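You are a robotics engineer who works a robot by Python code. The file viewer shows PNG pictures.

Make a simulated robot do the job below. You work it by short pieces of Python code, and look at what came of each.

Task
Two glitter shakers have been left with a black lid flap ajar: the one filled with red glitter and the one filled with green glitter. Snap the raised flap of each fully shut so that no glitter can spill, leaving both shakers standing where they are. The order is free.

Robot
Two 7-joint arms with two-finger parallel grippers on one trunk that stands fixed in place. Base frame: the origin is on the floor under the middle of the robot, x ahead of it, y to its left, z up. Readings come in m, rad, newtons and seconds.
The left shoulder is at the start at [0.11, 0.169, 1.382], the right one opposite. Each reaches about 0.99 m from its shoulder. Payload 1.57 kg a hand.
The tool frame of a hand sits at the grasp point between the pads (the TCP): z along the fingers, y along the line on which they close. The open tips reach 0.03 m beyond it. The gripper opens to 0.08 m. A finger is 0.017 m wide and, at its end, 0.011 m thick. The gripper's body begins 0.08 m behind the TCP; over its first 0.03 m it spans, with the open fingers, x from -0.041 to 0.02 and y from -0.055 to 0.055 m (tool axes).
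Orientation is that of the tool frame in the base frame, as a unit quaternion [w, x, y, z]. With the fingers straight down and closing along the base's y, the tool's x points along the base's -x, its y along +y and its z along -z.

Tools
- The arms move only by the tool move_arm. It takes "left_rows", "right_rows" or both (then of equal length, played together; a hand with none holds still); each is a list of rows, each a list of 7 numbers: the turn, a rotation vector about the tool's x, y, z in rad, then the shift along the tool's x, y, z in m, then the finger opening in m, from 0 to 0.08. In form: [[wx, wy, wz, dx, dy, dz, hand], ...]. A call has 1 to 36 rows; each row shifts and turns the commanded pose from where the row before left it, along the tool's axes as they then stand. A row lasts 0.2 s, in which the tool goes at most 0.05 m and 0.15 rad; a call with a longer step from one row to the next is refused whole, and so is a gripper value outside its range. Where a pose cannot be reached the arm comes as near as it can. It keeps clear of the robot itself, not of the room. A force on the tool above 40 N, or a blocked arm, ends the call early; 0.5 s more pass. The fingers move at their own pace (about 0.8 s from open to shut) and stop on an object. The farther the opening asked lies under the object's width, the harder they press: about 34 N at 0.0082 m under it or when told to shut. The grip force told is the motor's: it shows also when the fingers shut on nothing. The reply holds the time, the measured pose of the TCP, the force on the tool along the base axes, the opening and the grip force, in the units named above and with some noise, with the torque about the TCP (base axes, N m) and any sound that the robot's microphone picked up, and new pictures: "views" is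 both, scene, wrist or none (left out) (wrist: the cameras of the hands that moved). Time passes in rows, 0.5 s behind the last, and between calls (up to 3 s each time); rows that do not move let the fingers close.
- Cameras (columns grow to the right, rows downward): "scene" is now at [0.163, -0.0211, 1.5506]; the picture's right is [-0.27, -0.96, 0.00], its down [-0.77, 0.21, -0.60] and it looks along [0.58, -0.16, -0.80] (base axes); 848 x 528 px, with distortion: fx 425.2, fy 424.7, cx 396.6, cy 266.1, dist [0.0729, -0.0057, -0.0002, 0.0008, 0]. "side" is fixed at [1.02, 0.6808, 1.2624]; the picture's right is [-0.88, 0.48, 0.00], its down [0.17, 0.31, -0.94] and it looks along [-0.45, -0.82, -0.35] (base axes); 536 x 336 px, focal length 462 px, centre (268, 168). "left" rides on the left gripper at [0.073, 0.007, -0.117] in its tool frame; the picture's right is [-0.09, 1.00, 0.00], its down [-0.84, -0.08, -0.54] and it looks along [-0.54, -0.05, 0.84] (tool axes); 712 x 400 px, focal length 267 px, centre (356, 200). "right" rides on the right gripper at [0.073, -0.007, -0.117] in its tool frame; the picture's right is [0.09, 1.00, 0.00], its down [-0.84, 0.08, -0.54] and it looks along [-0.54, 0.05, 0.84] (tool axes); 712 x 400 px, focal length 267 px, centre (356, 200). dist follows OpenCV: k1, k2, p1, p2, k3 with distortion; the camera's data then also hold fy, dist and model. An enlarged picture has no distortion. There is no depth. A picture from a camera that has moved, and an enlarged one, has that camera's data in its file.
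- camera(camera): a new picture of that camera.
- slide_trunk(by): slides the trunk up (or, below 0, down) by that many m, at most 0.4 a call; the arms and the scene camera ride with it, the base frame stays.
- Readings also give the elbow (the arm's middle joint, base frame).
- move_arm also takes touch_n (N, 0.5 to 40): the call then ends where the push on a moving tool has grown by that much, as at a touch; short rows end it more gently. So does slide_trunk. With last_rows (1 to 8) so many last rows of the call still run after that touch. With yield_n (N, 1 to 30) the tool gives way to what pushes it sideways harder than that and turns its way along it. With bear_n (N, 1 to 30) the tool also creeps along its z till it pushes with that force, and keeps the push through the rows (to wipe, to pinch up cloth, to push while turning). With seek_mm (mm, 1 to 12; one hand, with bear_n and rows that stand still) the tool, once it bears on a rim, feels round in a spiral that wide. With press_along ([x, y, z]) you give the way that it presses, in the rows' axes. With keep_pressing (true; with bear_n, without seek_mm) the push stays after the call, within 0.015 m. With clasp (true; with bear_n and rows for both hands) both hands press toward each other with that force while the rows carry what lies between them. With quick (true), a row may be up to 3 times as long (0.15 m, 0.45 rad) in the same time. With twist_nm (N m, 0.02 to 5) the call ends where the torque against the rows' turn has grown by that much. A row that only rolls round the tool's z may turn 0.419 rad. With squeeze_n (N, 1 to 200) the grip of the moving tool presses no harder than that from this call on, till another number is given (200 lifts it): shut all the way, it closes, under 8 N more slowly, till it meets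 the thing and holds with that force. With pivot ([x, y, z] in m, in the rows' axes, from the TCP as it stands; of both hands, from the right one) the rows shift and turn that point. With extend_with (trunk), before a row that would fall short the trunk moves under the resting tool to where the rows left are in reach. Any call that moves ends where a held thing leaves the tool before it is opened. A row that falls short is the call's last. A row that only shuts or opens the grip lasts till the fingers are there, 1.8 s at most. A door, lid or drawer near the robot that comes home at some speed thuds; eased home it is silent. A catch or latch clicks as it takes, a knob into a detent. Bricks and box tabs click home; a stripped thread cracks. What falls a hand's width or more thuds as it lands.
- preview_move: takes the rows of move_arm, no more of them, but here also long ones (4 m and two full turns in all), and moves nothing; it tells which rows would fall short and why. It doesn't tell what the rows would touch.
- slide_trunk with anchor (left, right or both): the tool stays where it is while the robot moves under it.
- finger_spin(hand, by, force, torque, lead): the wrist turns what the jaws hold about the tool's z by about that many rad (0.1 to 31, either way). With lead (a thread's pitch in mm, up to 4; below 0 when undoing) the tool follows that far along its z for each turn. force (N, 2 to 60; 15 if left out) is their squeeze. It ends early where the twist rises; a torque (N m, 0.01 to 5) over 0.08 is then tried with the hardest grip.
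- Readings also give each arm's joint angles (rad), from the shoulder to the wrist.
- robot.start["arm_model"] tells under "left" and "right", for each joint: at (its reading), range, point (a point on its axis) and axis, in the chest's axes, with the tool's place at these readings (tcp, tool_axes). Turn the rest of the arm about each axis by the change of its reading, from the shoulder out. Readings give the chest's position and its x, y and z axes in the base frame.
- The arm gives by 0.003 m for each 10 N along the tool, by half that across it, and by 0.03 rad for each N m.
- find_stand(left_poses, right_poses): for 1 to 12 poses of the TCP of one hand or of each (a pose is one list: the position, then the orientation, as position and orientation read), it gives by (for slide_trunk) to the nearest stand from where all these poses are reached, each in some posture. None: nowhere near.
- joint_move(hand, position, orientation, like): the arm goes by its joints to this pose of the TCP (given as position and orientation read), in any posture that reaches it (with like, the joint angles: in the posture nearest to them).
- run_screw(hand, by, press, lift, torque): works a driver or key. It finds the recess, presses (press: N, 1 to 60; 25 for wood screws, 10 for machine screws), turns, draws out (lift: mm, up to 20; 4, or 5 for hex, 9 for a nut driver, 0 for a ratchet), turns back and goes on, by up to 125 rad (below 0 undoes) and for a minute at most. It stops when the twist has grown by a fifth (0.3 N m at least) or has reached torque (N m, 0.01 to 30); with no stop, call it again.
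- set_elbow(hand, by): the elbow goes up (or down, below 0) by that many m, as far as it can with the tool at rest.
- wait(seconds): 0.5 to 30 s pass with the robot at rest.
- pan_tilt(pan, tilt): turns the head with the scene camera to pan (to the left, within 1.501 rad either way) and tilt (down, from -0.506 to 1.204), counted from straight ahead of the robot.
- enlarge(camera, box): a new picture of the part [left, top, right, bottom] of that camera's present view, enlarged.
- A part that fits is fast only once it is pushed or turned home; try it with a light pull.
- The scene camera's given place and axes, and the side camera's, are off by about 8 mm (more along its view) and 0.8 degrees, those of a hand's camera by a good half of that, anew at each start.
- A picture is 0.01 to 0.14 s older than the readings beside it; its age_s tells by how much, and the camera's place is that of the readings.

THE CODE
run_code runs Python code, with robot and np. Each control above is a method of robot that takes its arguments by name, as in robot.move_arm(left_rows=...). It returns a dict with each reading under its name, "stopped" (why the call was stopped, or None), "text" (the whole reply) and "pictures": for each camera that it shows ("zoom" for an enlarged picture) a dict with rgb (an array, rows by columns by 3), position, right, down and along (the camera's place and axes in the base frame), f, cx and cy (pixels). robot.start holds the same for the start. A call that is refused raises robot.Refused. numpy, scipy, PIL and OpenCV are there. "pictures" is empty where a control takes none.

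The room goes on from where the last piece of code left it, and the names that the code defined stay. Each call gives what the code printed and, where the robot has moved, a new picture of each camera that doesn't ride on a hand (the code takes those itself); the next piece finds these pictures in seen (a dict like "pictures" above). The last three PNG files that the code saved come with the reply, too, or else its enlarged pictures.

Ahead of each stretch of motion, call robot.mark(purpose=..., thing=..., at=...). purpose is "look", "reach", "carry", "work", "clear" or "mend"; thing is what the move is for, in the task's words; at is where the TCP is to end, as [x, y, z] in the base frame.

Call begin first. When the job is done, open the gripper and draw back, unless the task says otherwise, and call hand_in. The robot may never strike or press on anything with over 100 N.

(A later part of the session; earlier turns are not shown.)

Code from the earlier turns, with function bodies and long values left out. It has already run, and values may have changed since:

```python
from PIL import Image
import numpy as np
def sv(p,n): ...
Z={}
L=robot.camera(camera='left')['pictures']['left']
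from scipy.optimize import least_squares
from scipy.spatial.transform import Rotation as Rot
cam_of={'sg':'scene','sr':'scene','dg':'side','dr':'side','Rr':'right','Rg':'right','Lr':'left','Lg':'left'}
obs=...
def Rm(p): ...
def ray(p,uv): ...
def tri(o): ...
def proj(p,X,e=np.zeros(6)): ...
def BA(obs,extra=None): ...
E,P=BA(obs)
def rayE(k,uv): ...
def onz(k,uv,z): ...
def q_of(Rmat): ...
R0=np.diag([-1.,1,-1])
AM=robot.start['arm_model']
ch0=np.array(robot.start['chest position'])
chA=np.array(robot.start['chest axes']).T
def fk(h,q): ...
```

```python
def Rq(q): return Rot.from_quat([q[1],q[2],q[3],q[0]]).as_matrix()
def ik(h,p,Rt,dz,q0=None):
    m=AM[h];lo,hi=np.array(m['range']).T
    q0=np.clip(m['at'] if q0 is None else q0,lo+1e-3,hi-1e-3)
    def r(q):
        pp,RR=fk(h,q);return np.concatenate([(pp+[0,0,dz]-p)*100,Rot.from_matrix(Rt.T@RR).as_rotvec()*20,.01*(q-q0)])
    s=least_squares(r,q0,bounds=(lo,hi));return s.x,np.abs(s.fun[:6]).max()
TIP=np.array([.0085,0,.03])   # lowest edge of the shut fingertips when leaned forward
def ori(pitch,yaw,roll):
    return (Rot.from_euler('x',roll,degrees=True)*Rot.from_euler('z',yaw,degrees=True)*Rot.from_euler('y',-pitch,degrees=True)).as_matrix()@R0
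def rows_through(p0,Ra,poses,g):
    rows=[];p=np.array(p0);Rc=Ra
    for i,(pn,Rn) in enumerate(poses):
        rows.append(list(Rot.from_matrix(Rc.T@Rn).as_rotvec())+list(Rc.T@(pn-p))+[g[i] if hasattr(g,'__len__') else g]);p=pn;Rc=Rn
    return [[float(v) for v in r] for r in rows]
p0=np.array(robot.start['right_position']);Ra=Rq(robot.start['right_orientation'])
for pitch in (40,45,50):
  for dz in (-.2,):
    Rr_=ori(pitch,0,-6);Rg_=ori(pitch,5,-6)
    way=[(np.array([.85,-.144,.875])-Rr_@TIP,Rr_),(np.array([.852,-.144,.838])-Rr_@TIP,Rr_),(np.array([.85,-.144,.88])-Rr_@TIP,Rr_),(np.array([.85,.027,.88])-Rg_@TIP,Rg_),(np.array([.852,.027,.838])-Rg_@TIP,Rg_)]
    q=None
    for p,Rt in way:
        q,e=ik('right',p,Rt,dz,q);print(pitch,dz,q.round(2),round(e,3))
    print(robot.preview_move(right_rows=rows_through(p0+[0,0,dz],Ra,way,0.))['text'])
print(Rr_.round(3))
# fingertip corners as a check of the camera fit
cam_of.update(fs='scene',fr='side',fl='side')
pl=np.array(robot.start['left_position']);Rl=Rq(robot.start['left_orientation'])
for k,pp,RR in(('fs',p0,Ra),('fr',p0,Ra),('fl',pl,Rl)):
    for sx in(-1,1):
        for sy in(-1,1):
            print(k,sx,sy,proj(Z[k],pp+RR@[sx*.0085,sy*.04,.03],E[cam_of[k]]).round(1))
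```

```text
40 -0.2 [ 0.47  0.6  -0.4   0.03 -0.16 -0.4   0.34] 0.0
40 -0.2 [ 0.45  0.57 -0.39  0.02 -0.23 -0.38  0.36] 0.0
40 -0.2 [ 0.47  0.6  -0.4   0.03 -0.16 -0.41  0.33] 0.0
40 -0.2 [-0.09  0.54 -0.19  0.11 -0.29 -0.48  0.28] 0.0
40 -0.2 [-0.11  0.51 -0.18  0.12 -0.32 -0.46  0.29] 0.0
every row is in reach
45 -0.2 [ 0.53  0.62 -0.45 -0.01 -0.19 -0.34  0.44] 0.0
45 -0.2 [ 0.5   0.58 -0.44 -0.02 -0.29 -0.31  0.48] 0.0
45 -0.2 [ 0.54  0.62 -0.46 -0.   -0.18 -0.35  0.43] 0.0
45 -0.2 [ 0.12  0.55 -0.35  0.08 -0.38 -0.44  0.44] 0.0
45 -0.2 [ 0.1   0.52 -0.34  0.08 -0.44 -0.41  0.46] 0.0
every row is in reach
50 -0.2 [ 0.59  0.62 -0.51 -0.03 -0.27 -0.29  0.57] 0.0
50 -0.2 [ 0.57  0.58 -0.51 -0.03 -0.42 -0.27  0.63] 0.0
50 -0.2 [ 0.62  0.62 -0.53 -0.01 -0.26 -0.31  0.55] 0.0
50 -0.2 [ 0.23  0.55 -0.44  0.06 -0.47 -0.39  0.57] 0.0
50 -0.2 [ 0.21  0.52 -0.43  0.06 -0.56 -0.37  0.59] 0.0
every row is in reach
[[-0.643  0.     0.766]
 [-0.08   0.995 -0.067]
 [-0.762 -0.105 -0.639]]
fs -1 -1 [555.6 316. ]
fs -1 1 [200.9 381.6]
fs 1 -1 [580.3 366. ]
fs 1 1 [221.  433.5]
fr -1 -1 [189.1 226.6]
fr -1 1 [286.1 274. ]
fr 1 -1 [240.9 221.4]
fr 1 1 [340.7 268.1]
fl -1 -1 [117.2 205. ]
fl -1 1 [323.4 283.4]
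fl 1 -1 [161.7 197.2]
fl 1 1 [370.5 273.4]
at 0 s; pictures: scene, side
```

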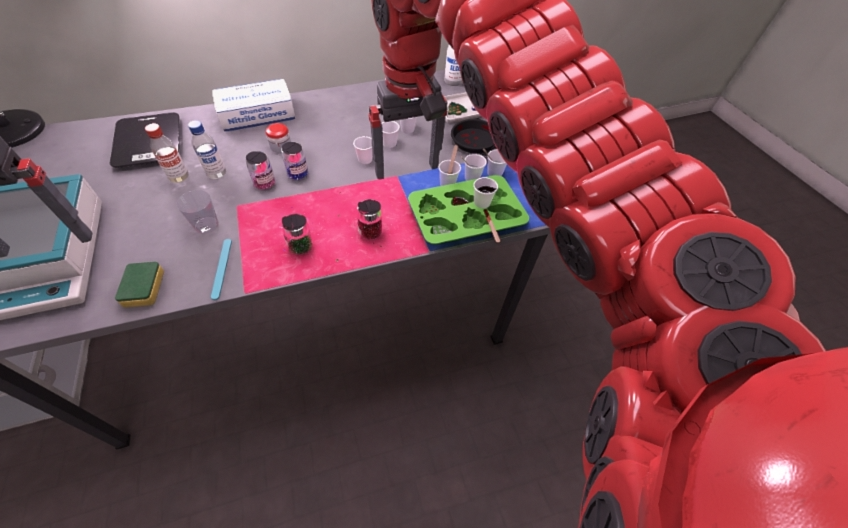

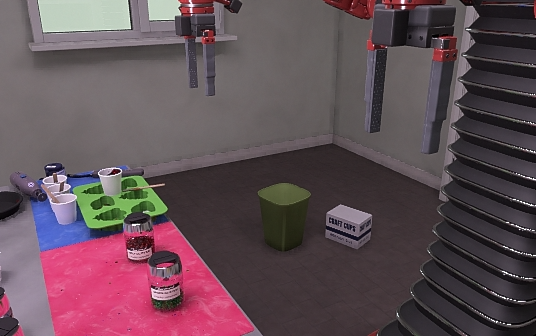

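```python
Rp=ori(45,0,-6)
def state(r): return np.array(r['right_position']),Rq(r['right_orientation'])
def tip(r):
    p,Rr=state(r);return p+Rr@TIP
hov=np.array([.850,-.145,.874])
robot.mark(purpose='reach',thing='raised flap of the red glitter shaker',at=[float(v) for v in hov-Rp@TIP])
r=robot.slide_trunk(by=-0.2);print(r['text'])
p,Rc=state(r);t0=tip(r)
w=Rot.from_matrix(Rc.T@Rp).as_rotvec();N=11;way=[]
for i in range(1,N+1):
    u=i/N;s=u*u*(3-2*u);Ri=Rc@Rot.from_rotvec(w*s).as_matrix()
    way.append((t0+(hov-t0)*s+[0,0,.012*np.sin(np.pi*s)]-Ri@TIP,Ri))
rows=rows_through(p,Rc,way,0.)
pv=robot.preview_move(right_rows=rows)['text'];print(pv)
if 'every row is in reach' in pv and not r['stopped']:
    r=robot.move_arm(right_rows=rows,views='wrist');print(r['text']);print(tip(r))
    sv(r['pictures']['right'],'R.png')
```

```text
clock: 3.2
left_position: [0.6406, 0.3123, 0.9311]
left_orientation: [0.0, 0.0, 1.0, -0.001]
left_ft_force: [-0.4, 0.8, 0.1]
left_moment: [0.0, 0.0, -0.03]
left_gripper_width: 0.0798
left_gripper_force: 0.0
left_joint angles: [1.049, 0.651, -0.483, 0.079, 0.36, -0.693, 0.061]
left_elbow: [0.4454, 0.3274, 1.1513]
right_position: [0.6885, -0.1875, 0.9057]
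right_orientation: [-0.001, 0.0, 1.0, 0.0]
right_ft_force: [-0.2, -0.4, 0.3]
right_moment: [0.0, 0.0, -0.01]
right_gripper_width: 0.0801
right_gripper_force: 0.1
right_joint angles: [0.642, 0.653, -0.391, 0.021, 0.288, -0.641, 0.202]
right_elbow: [0.4928, -0.2273, 1.149]
trunk travel left (down, up): [-0.495, 0.395]
chest position: [0.0031, -0.0001, 1.0976]
chest axes: [[1.0, 0.0, -0.0034], [0.0, 1.0, -0.0003], [0.0034, 0.0003, 1.0]]
head pan, tilt: [-0.271, 0.92]
every row is in reach
clock: 6.8
left_position: [0.6405, 0.3126, 0.9309]
left_orientation: [0.0, 0.0, 1.0, -0.001]
left_ft_force: [-0.2, -0.1, -0.5]
left_moment: [-0.01, 0.01, 0.01]
left_gripper_width: 0.0798
left_gripper_force: 0.0
left_joint angles: [1.056, 0.656, -0.485, 0.072, 0.374, -0.686, 0.059]
left_elbow: [0.4463, 0.3256, 1.1518]
right_position: [0.832, -0.1428, 0.9021]
right_orientation: [0.381, -0.02, 0.923, -0.048]
right_ft_force: [0.1, -0.5, 0.3]
right_moment: [0.0, -0.01, 0.0]
right_gripper_width: 0.0002
right_gripper_force: 16.2
right_joint angles: [0.644, 0.443, -0.534, 0.168, -0.525, -0.456, 0.192]
right_elbow: [0.475, -0.1658, 1.0138]
right joints allow a turn about the tool's z of: [2.967, -3.491]
trunk travel left (down, up): [-0.495, 0.395]
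chest position: [0.0031, 0.0001, 1.0979]
chest axes: [[1.0, 0.0, -0.0033], [0.0, 1.0, -0.0005], [0.0033, 0.0005, 1.0]]
head pan, tilt: [-0.271, 0.92]
[ 0.84713679 -0.14562634  0.87498654]
at 7 s; pictures: scene, side, R.png
```

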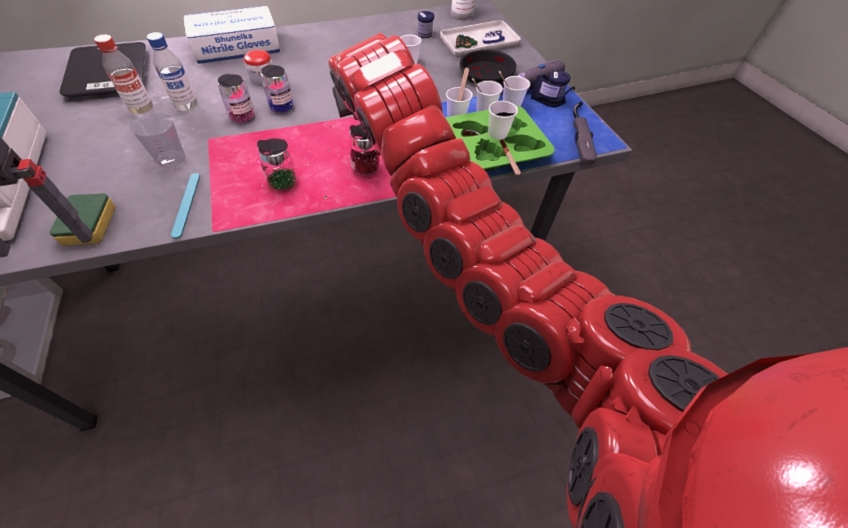

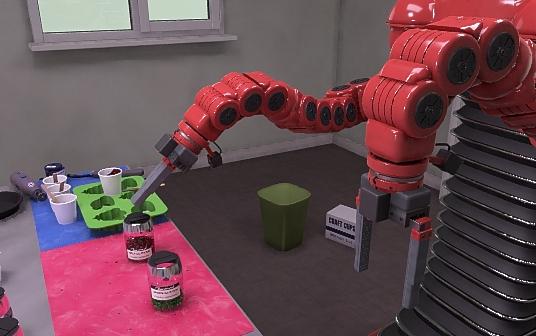

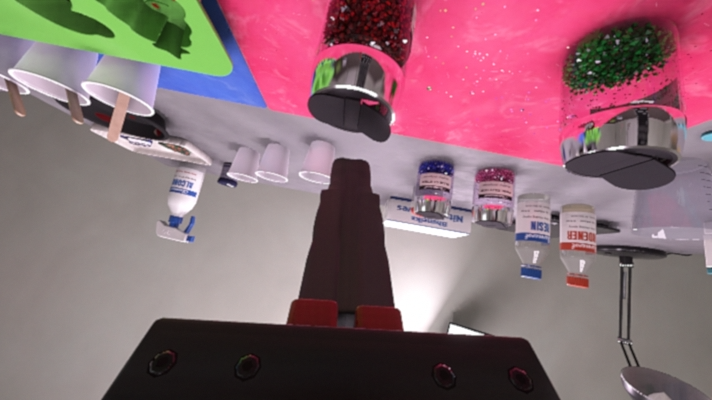

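```python
from PIL import ImageDraw
Z['R2']=robot.enlarge(camera='right',box=[280,75,420,185])['pictures']['zoom'];cam_of['R2']='right'
Z['d2']=robot.enlarge(camera='side',box=[110,185,170,235])['pictures']['zoom'];cam_of['d2']='side'
L=robot.camera(camera='left')['pictures']['left'];print(proj(L,[.85,-.145,.86]))
def ann(k,pts,sc=1):
    im=Image.fromarray(Z[k]['rgb']);im=im.resize((im.width*sc,im.height*sc),Image.LANCZOS)
    im=Image.fromarray((255*(np.asarray(im)/255.)**.65).astype('uint8'));d=ImageDraw.Draw(im)
    for X,c in pts:
        u,v=proj(Z[k],X,E[cam_of[k]])*sc;d.ellipse([u-2,v-2,u+2,v+2],fill=c)
    im.save(k+'.png')
p,Rc=state(r)
pts=[(P[n],'cyan') for n in('rA','rB','rC')]+[(p+Rc@[sx*.0085,sy,.03],'yellow') for sx in(1,-1) for sy in(-.011,0,.011)]
ann('R2',pts,2);ann('d2',pts,2)
```

```text
[  6.79103388 335.26151223]
at 7 s; pictures: R2.png, d2.png
```

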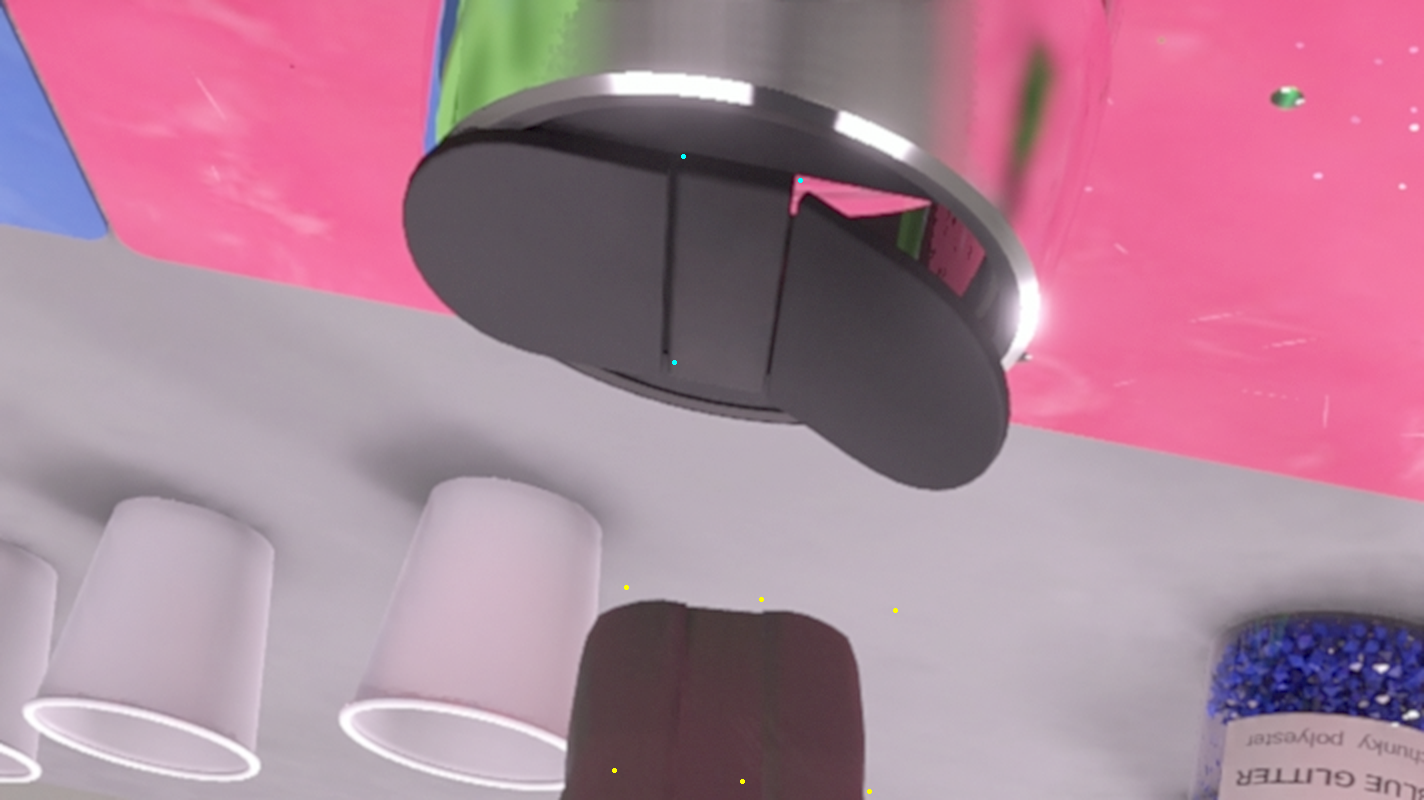

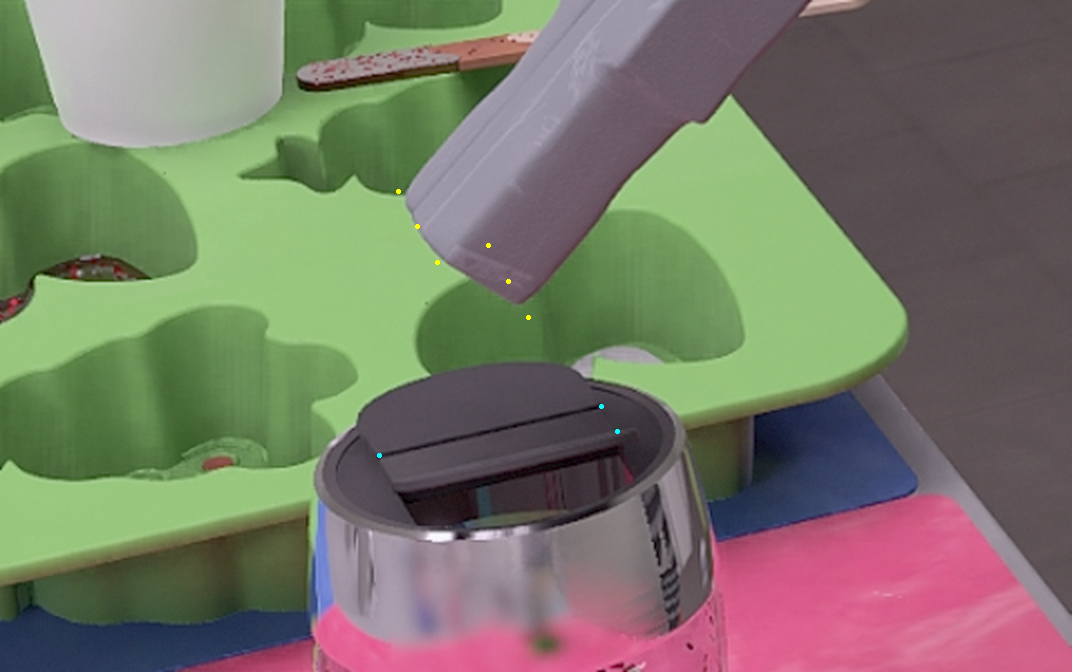

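```python
obs['rA']['R2']=(673/2,170/2);obs['rB']['R2']=(665/2,372/2);obs['m1']['R2']=(1287/2,97/2)
obs['rD']['R2']=(768/2,390/2)
obs['rA']['d2']=(601/2,407/2);obs['rB']['d2']=(379/2,456/2)
ph,Rh=state(r)
known=[('R2',ph+Rh@TIP,(724/2,609/2),4),
 ('fs',p0+Ra@[-.0085,-.04,.03],(571,305),6),('fs',p0+Ra@[.0085,-.04,.03],(594,353),6),('fs',p0+Ra@[.0085,.04,.03],(224,425),6),
 ('fr',p0+Ra@[-.0085,-.04,.03],(376/2,(1119-672)/2),5),('fr',p0+Ra@[.0085,-.04,.03],(475/2,(1109-672)/2),5),
 ('fl',pl+Rl@[-.0085,-.04,.03],(241/2,404/2),5),('fl',pl+Rl@[.0085,-.04,.03],(326/2,388/2),5)]
E,P=BA(obs,lambda E,P:np.concatenate([(proj(Z[k],X,E[cam_of[k]])-uv)/s for k,X,uv,s in known]))
for k,X,uv,s in known: print(k,(proj(Z[k],X,E[cam_of[k]])-uv).round(1))
for n in ('rA','rB','rD','m1'):
    print(n,{k:(proj(Z[k],P[n],E[cam_of[k]])-uv).round(1).tolist() for k,uv in obs[n].items()})
cr=(P['rA']+P['rB'])/2+[0,.0045,0];cg=(P['gA']+P['gB'])/2+[0,.0045,0];print(cr,cg)
ann('R2',[(cr,'red'),(cr+[0,.011,0],'yellow'),(cr+[0,.019,0],'cyan'),(ph+Rh@TIP,'yellow'),(ph+Rh@TIP-[0,0,.027],'green')],2)
```

```text
cost 9.146345307927163 maxres 1.4285066204584305
scene [-0.0012  0.0009  0.0079  0.0042 -0.0044 -0.0032]
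side [ 0.0006  0.0025 -0.0024  0.0051 -0.0045  0.0017]
right [ 0.0036 -0.0015  0.001   0.0029 -0.0005  0.0023]
left [-0.0014 -0.0001 -0.0007  0.0012  0.0028 -0.0018]
rA [ 0.8318 -0.1554  0.8467] [0.0011 0.0006 0.0008] [ 0.8336 -0.1568  0.8504]
rB [ 0.8645 -0.1553  0.8466] [0.0011 0.0006 0.0007] [ 0.8663 -0.1568  0.8502]
rC [ 0.8322 -0.1461  0.8462] [0.0015 0.0006 0.0015] [ 0.8351 -0.1467  0.8483]
rD [ 0.8648 -0.1459  0.8464] [0.0013 0.0006 0.0008] [ 0.8703 -0.1475  0.8454]
gA [0.8313 0.015  0.8465] [0.0011 0.0007 0.0007] [0.8331 0.0154 0.8498]
gB [0.8639 0.015  0.8465] [0.0012 0.0008 0.0008] [0.8649 0.0186 0.8531]
gC [0.8306 0.0243 0.8477] [0.0014 0.0008 0.0012] [0.838  0.0268 0.8435]
m1 [ 0.9239 -0.0861  0.7603] [0.0014 0.0007 0.001 ] [ 0.9308 -0.0855  0.7572]
m2 [ 0.9183 -0.0459  0.7599] [0.0018 0.0008 0.0016] [ 0.9263 -0.0448  0.7556]
m3 [0.8481 0.0587 0.7604] [0.0017 0.001  0.0016] [0.855  0.0615 0.7558]
m4 [ 0.8115 -0.1476  0.7611] [0.0013 0.0007 0.0012] [ 0.8156 -0.1478  0.7586]
m6 [ 0.7841 -0.0544  0.7611] [0.0012 0.0008 0.001 ] [ 0.7866 -0.0526  0.7704]
m7 [ 0.7976 -0.162   0.7611] [0.0012 0.0008 0.001 ] [ 0.8003 -0.16    0.7706]
R2 [1.  0.1]
fs [-4.5  1.7]
fs [-2.4  3.8]
fs [6.2 0. ]
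fr [-2.2  0.1]
fr [0.2 0. ]
fl [-1.5  0.8]
fl [0.7 1. ]
rA {'sr': [0.6, -1.0], 'Rr': [0.1, -0.0], 'Lr': [0.4, 0.2], 'dr': [-0.0, -0.2], 'R2': [0.3, -0.5], 'd2': [0.4, -0.3]}
rB {'sr': [-0.3, -0.2], 'Rr': [-0.6, 0.1], 'Lr': [-0.6, -0.8], 'dr': [-0.3, 0.2], 'R2': [0.6, 0.1], 'd2': [-0.1, -0.1]}
rD {'sr': [-1.6, 1.2], 'Rr': [-0.9, -0.1], 'R2': [-0.7, 0.6]}
m1 {'sr': [-0.2, -0.0], 'sg': [0.7, 0.2], 'Rr': [0.5, 0.2], 'Lg': [0.1, 0.4], 'R2': [0.0, -0.2]}
[ 0.84815981 -0.15085966  0.84661972] [0.84763865 0.01948658 0.84650783]
at 7 s; pictures: R2.png
```

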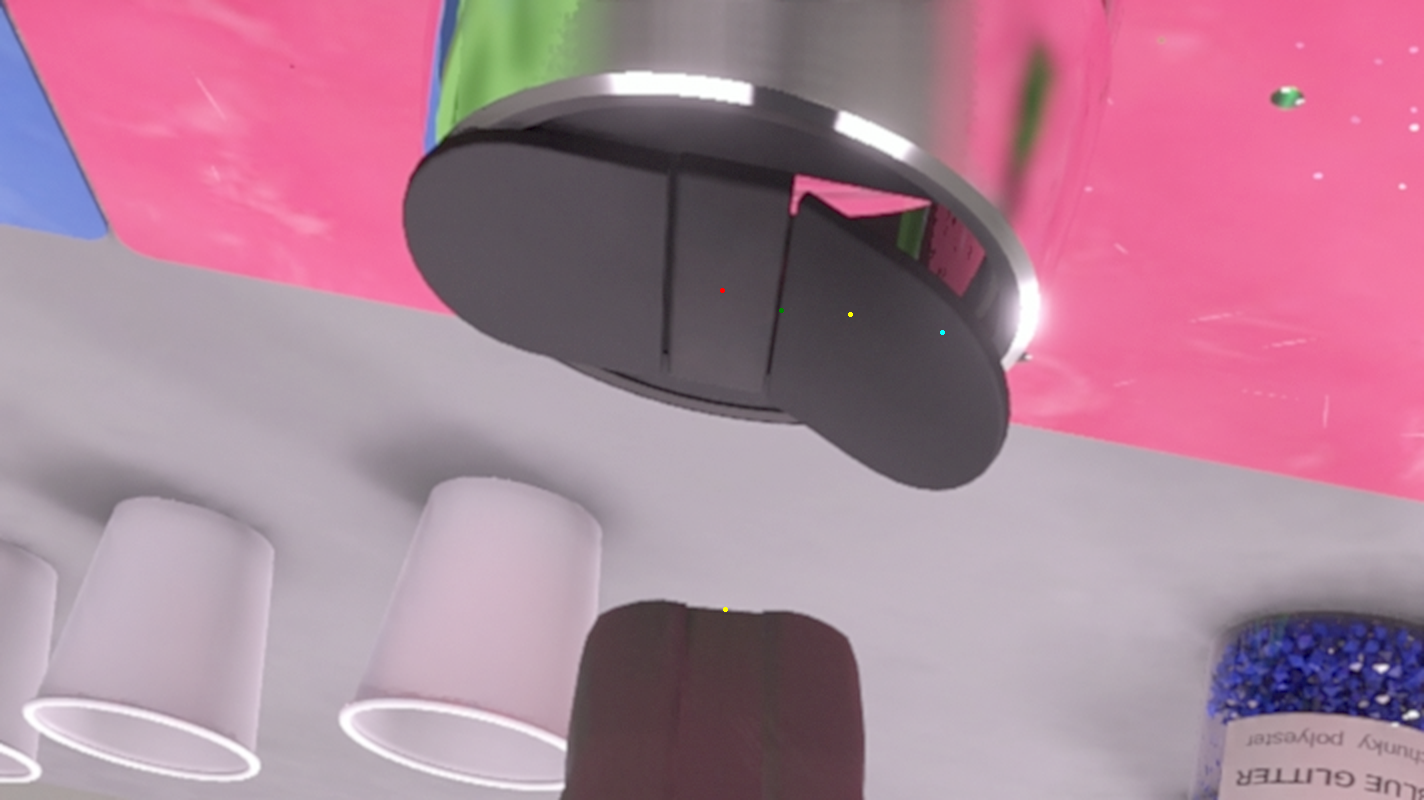

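```python
def brief(r):
    print('\n'.join(l for l in r['text'].split('\n') if not l.startswith(('left','chest','head','trunk'))));print('stopped',r['stopped'],'tip',tip(r).round(4))
c=robot.camera(camera='right')
if 'right_position' in c: r=c
p,Rc=state(r);t0=tip(r);print(t0)
def press_pts(cc,t0):
    a=cc+[.0005,.0095,.012]
    pts=[t0+(a-t0)*np.array(s) for s in([.35,.35,.25],[.8,.8,.65],[1,1,1])]
    pts+=[cc+[.0005,.0097,.009],cc+[.0005,.0102,.0065],cc+[.0005,.0106,.0045],cc+[.0005,.011,.003]]
    pts+=[cc+[.0005+.0002*i,.011,.003-.001*i] for i in range(1,8)]
    return pts
pts=press_pts(cr,t0)
robot.mark(purpose='work',thing='raised flap of the red glitter shaker',at=[float(v) for v in pts[-1]-Rc@TIP])
r=robot.move_arm(right_rows=rows_through(p,Rc,[(x-Rc@TIP,Rc) for x in pts],0.),touch_n=14,views='wrist');brief(r)
Z['R2']=robot.enlarge(camera='right',box=[260,90,420,200])['pictures']['zoom']
Z['d3']=robot.enlarge(camera='side',box=[110,195,170,245])['pictures']['zoom'];cam_of['d3']='side'
ann('R2',[(P['rA'],'cyan'),(P['rB'],'cyan')],2);ann('d3',[(P['rA'],'cyan'),(P['rB'],'cyan')],2)
```

```text
[ 0.84713679 -0.14562634  0.87498654]
clock: 9.9
right_position: [0.8346, -0.1355, 0.8747]
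right_orientation: [0.385, -0.02, 0.921, -0.048]
right_ft_force: [-2.2, 0.9, 6.9]
right_moment: [-0.02, -0.05, 0.04]
right_gripper_width: 0.0002
right_gripper_force: 16.4
right_joint angles: [0.59, 0.41, -0.513, 0.18, -0.586, -0.438, 0.164]
right_elbow: [0.476, -0.1551, 0.9867]
right joints allow a turn about the tool's z of: [2.967, -3.491]
heard: click
stopped None tip [ 0.85   -0.1383  0.8477]
at 10 s; pictures: scene, side, R2.png, d3.png
```

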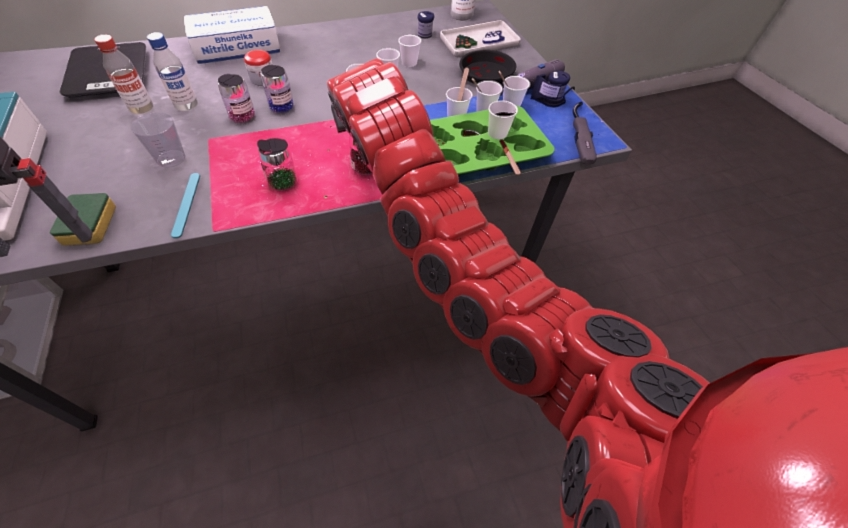

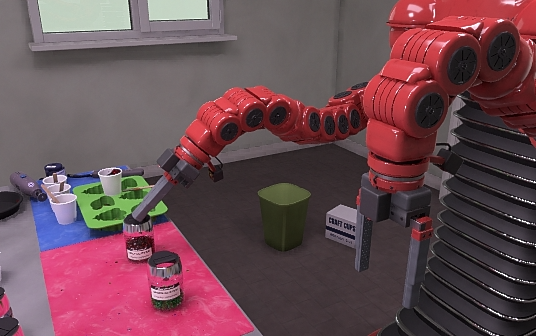

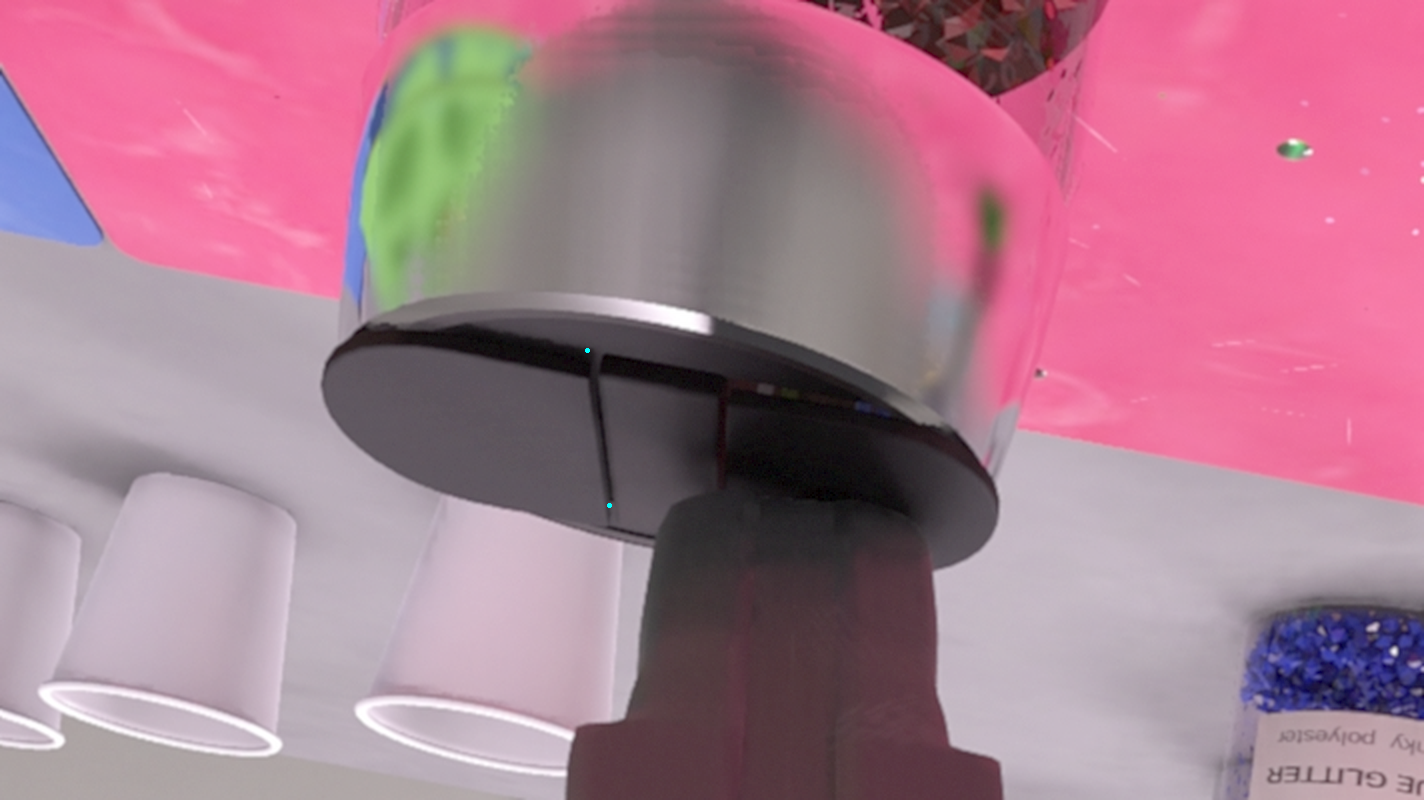

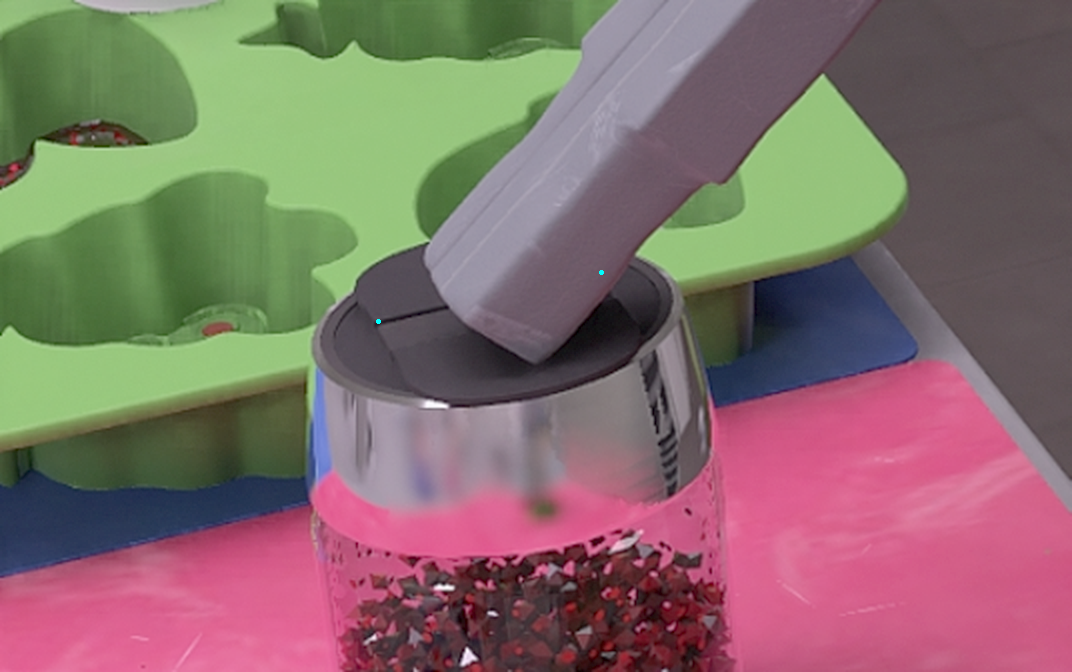

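```python
Z['R3']=robot.enlarge(camera='right',box=[280,120,390,175])['pictures']['zoom'];cam_of['R3']='right'
im=Image.fromarray((255*(Z['R3']['rgb']/255.)**.45).astype('uint8')).resize((1424,800),Image.LANCZOS).rotate(190.5,Image.BICUBIC);im.save('R3.png')
```

```text
at 10 s; pictures: R3.png
```

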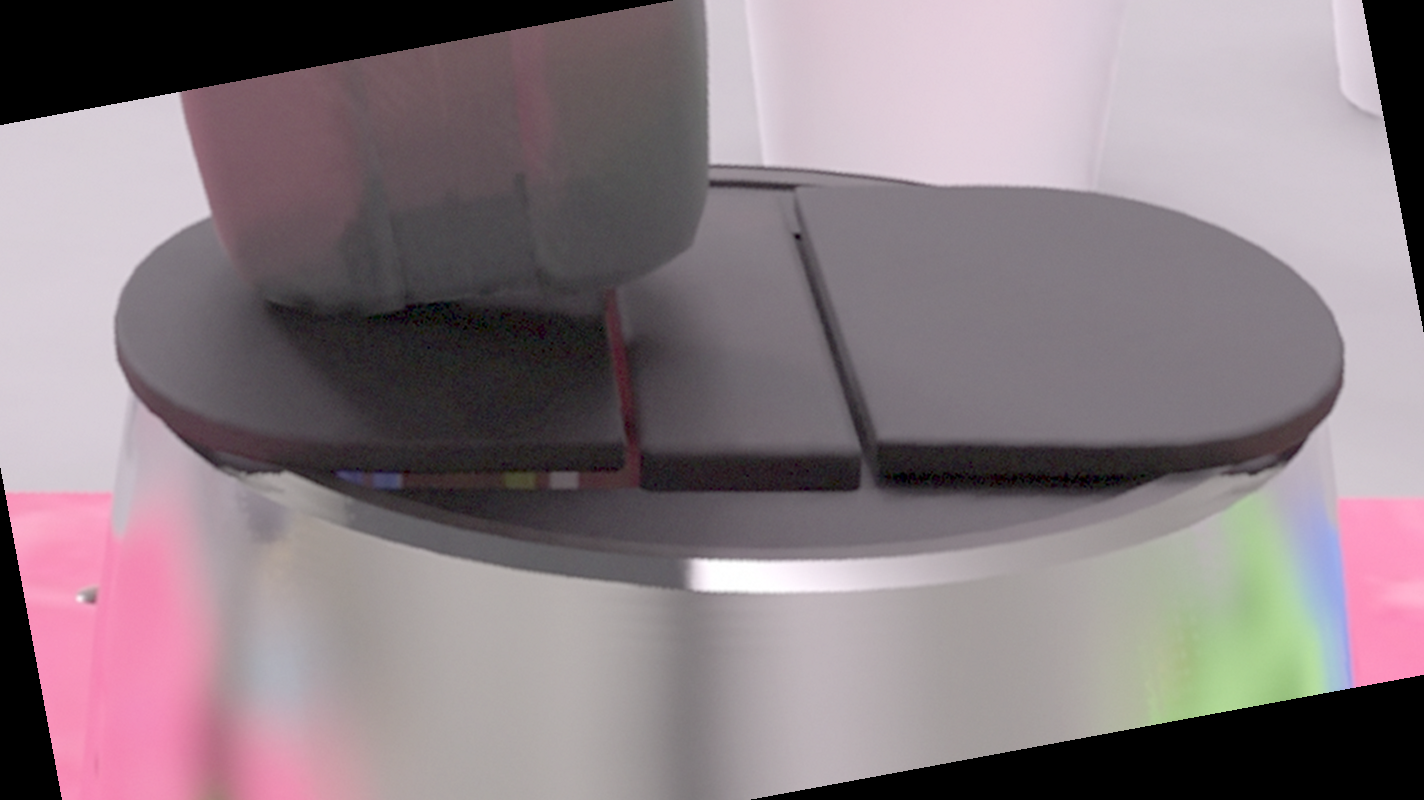

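```python
p,Rc=state(r);t0=tip(r)
Rg=ori(45,5,-6);hov=cg+[0,.009,.027]
B=[t0,t0+[0,0,.055],hov+[0,-.035,.02],hov]
w=Rot.from_matrix(Rc.T@Rg).as_rotvec();N=12;way=[]
for i in range(1,N+1):
    u=i/N;s=.5*u+.5*u*u*(3-2*u);Ri=Rc@Rot.from_rotvec(w*s*s*(3-2*s)).as_matrix()
    x=(1-s)**3*B[0]+3*(1-s)**2*s*B[1]+3*(1-s)*s*s*B[2]+s**3*B[3]
    way.append((x-Ri@TIP,Ri))
rows=rows_through(p,Rc,way,0.)
pv=robot.preview_move(right_rows=rows)['text'];print(pv)
if 'every row is in reach' in pv:
    robot.mark(purpose='reach',thing='raised flap of the green glitter shaker',at=[float(v) for v in way[-1][0]])
    r=robot.move_arm(right_rows=rows,views='wrist');brief(r)
    Z['R4']=robot.enlarge(camera='right',box=[270,80,420,190])['pictures']['zoom'];cam_of['R4']='right'
    Z['d4']=robot.enlarge(camera='side',box=[105,203,205,283])['pictures']['zoom'];cam_of['d4']='side'
    pts=[(P['gA'],'cyan'),(P['gB'],'cyan'),(cg+[0,.011,0],'red'),(tip(r),'yellow')]
    ann('R4',pts,2);ann('d4',pts,2)
```

```text
every row is in reach
clock: 13.0
right_position: [0.8317, 0.0298, 0.8937]
right_orientation: [0.377, -0.06, 0.924, -0.034]
right_ft_force: [0.0, 0.5, -0.2]
right_moment: [0.04, -0.01, 0.0]
right_gripper_width: 0.0002
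right_gripper_force: 16.3
right_joint angles: [0.225, 0.511, -0.412, 0.093, -0.466, -0.422, 0.452]
right_elbow: [0.4868, -0.0587, 1.0373]
right joints allow a turn about the tool's z of: [2.793, -3.491]
stopped None tip [0.8467 0.0281 0.8664]
at 13 s; pictures: scene, side, R4.png, d4.png
```

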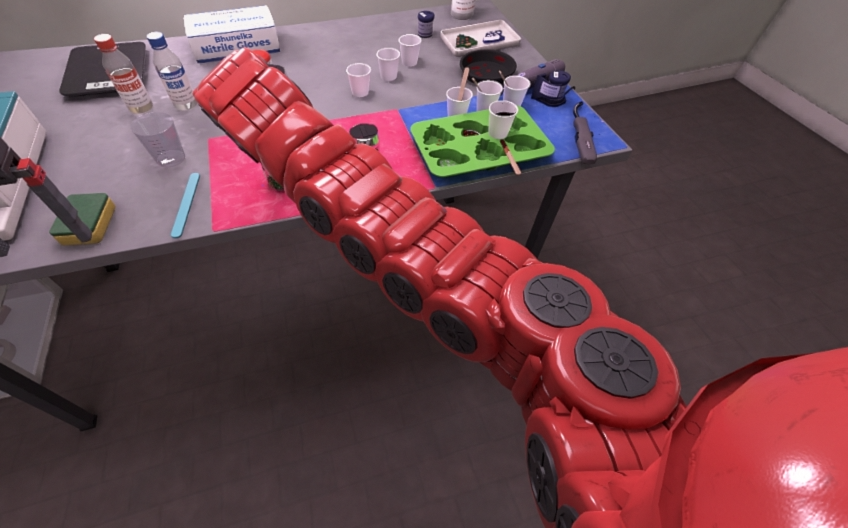

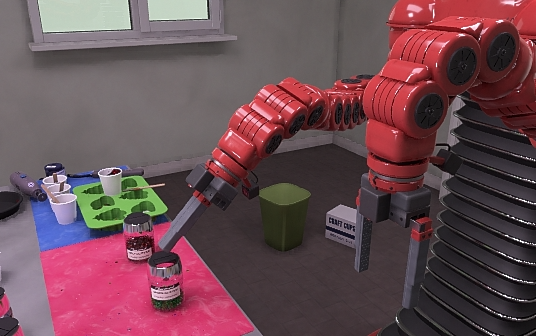

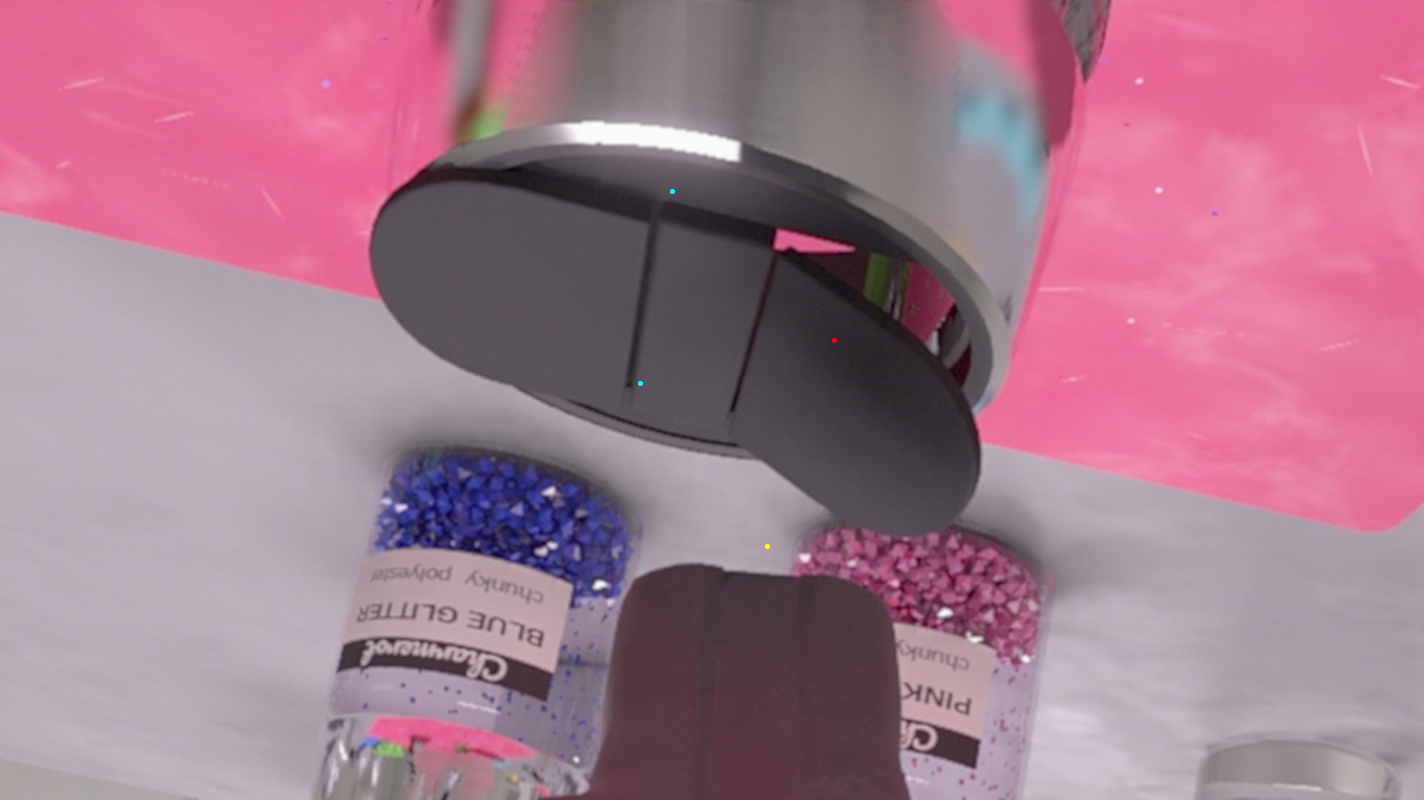

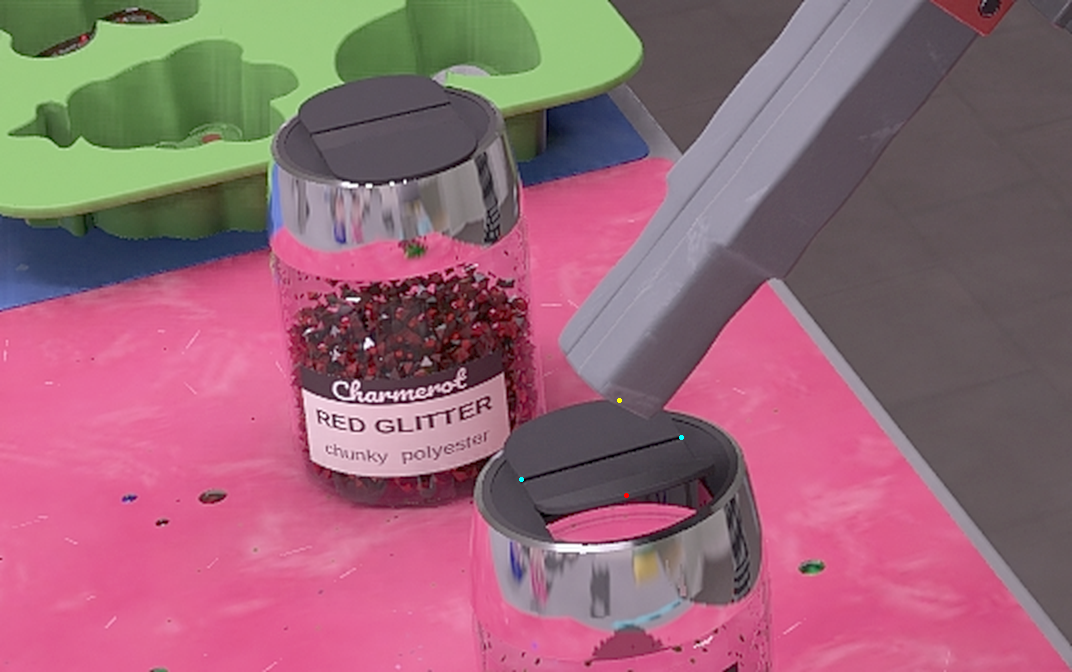

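```python
p,Rc=state(r);t0=tip(r)
pts=press_pts(cg+[-.0008,-.0007,0],t0)[1:]
pts+=[pts[-1]+[0,0,-.001*i] for i in (1,2)]
robot.mark(purpose='work',thing='raised flap of the green glitter shaker',at=[float(v) for v in pts[-1]-Rc@TIP])
r=robot.move_arm(right_rows=rows_through(p,Rc,[(x-Rc@TIP,Rc) for x in pts],0.),touch_n=14,views='wrist');brief(r)
Z['R3']=robot.enlarge(camera='right',box=[280,120,390,175])['pictures']['zoom']
Image.fromarray((255*(Z['R3']['rgb']/255.)**.45).astype('uint8')).resize((1424,800),Image.LANCZOS).rotate(191.5,Image.BICUBIC).save('R3.png')
Z['d4']=robot.enlarge(camera='side',box=[115,235,215,315])['pictures']['zoom']
ann('d4',[(P['gA'],'cyan'),(P['gB'],'cyan')],2)
```

```text
clock: 16.4
right_position: [0.8335, 0.0331, 0.8739]
right_orientation: [0.381, -0.061, 0.922, -0.03]
right_ft_force: [-0.2, 1.7, 9.7]
right_moment: [0.05, -0.14, -0.02]
right_gripper_width: 0.0002
right_gripper_force: 16.7
right_joint angles: [0.213, 0.499, -0.403, 0.086, -0.492, -0.401, 0.466]
right_elbow: [0.4878, -0.0634, 1.0264]
right joints allow a turn about the tool's z of: [2.793, -3.665]
heard: click
stopped None tip [0.8487 0.0317 0.8467]
at 16 s; pictures: scene, side, R3.png, d4.png
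```

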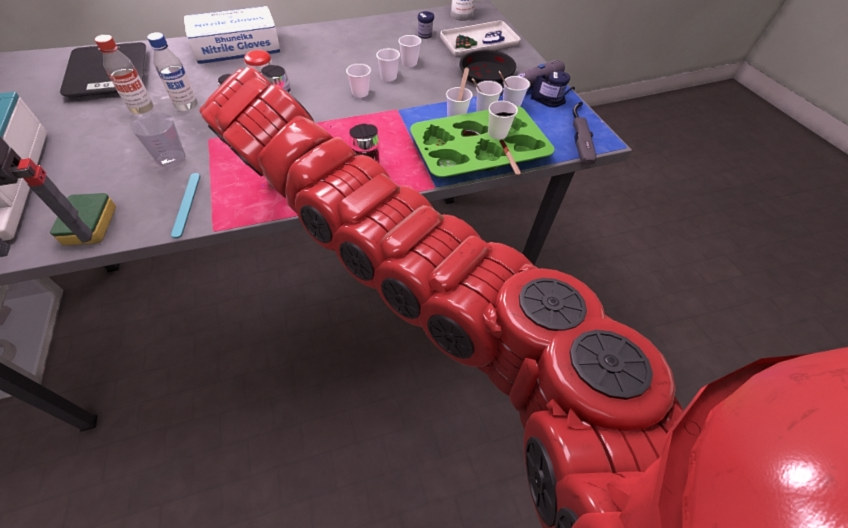

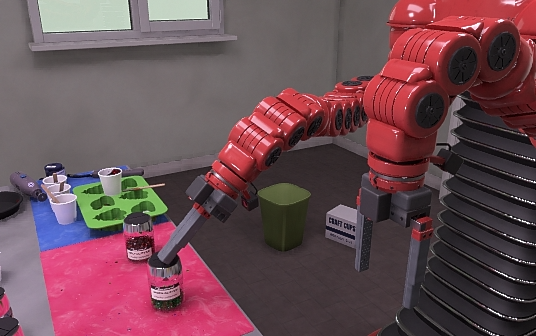

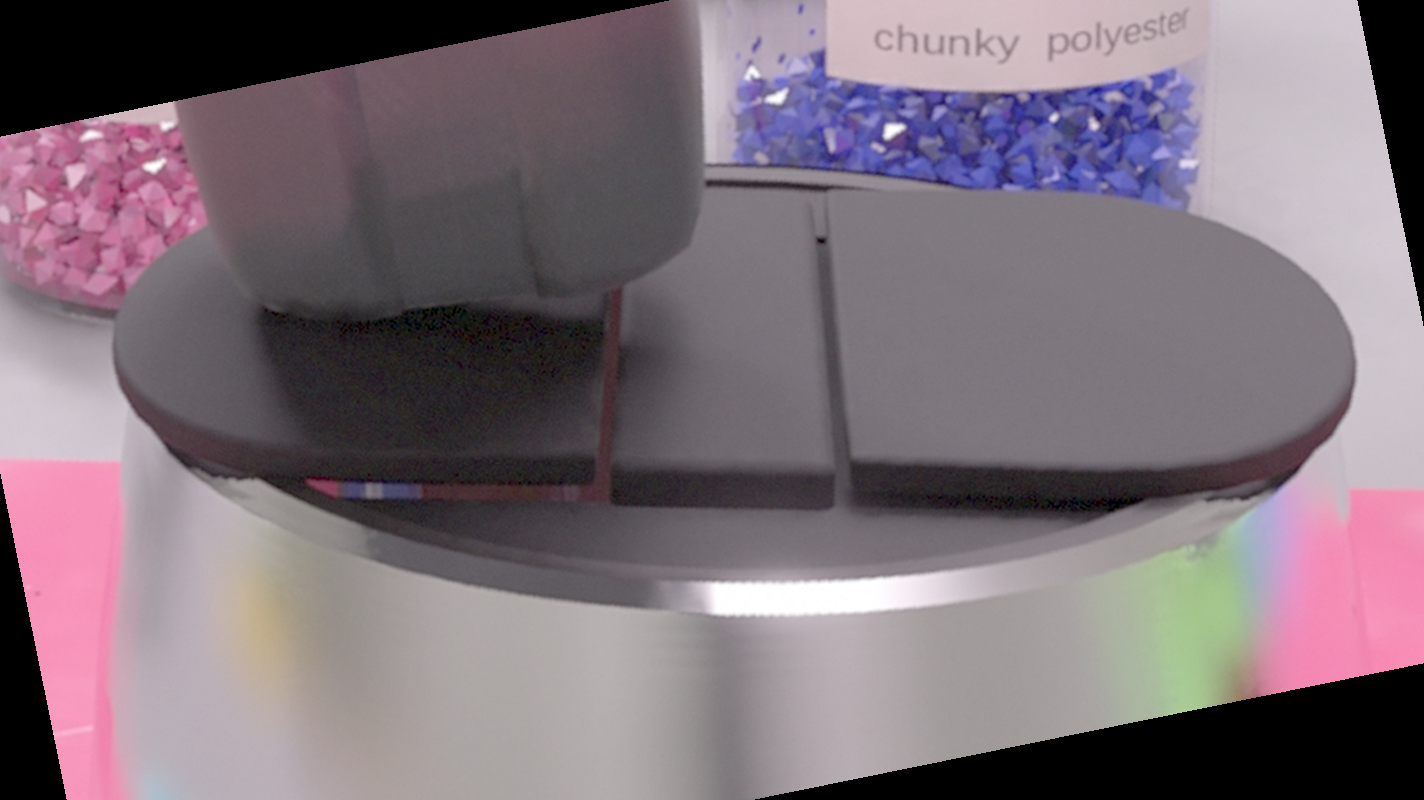

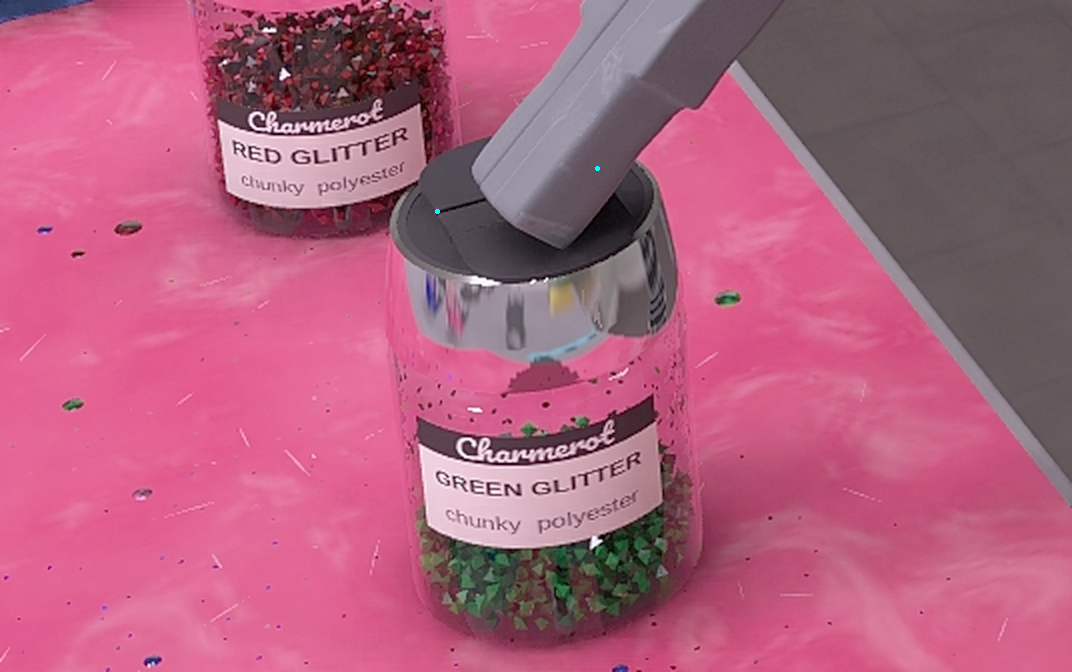

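```python
p,Rc=state(r);t0=tip(r)
end=np.array([.775,.0,.955]);Re=ori(35,5,-3)
B=[t0,t0+[0,0,.06],end+[.03,.012,-.02],end]
w=Rot.from_matrix(Rc.T@Re).as_rotvec();N=9;way=[]
for i in range(1,N+1):
    u=i/N;s=.5*u+.5*u*u*(3-2*u);Ri=Rc@Rot.from_rotvec(w*s*s*(3-2*s)).as_matrix()
    x=(1-s)**3*B[0]+3*(1-s)**2*s*B[1]+3*(1-s)*s*s*B[2]+s**3*B[3]
    way.append((x-Ri@TIP,Ri))
rows=rows_through(p,Rc,way,[0,0,0]+[.08]*6)
pv=robot.preview_move(right_rows=rows)['text'];print(pv)
if 'every row is in reach' in pv:
    robot.mark(purpose='clear',thing='green glitter shaker',at=[float(v) for v in way[-1][0]])
    r=robot.move_arm(right_rows=rows,views='wrist');brief(r);sv(r['pictures']['right'],'R.png')
    Z['d4']=robot.enlarge(camera='side',box=[105,203,205,283])['pictures']['zoom']
    ann('d4',[(P[n],'cyan') for n in('gA','gB','rA','rB')],2)
    ims=[]
    for cc in(cr,cg):
        u,v=proj(r['pictures']['right'],cc,E['right'])
        ims.append(robot.enlarge(camera='right',box=[int(max(u-55,0)),int(max(v-35,0)),int(u+55),int(v+35)])['pictures']['zoom']['rgb'][::-1,::-1])
    Image.fromarray((255*(np.vstack(ims)/255.)**.6).astype('uint8')).save('fin.png')
```

```text
every row is in reach
clock: 18.9
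right_position: [0.7668, 0.0007, 0.9792]
right_orientation: [0.295, -0.046, 0.954, -0.011]
right_ft_force: [0.5, 0.5, -0.8]
right_moment: [0.02, 0.0, 0.0]
right_gripper_width: 0.0796
right_gripper_force: 0.0
right_joint angles: [0.349, 0.543, -0.468, 0.185, -0.283, -0.606, 0.36]
right_elbow: [0.473, -0.0851, 1.0914]
right joints allow a turn about the tool's z of: [2.793, -3.491]
stopped None tip [7.767e-01 1.000e-04 9.497e-01]
at 19 s; pictures: scene, side, R.png, d4.png, fin.png
```

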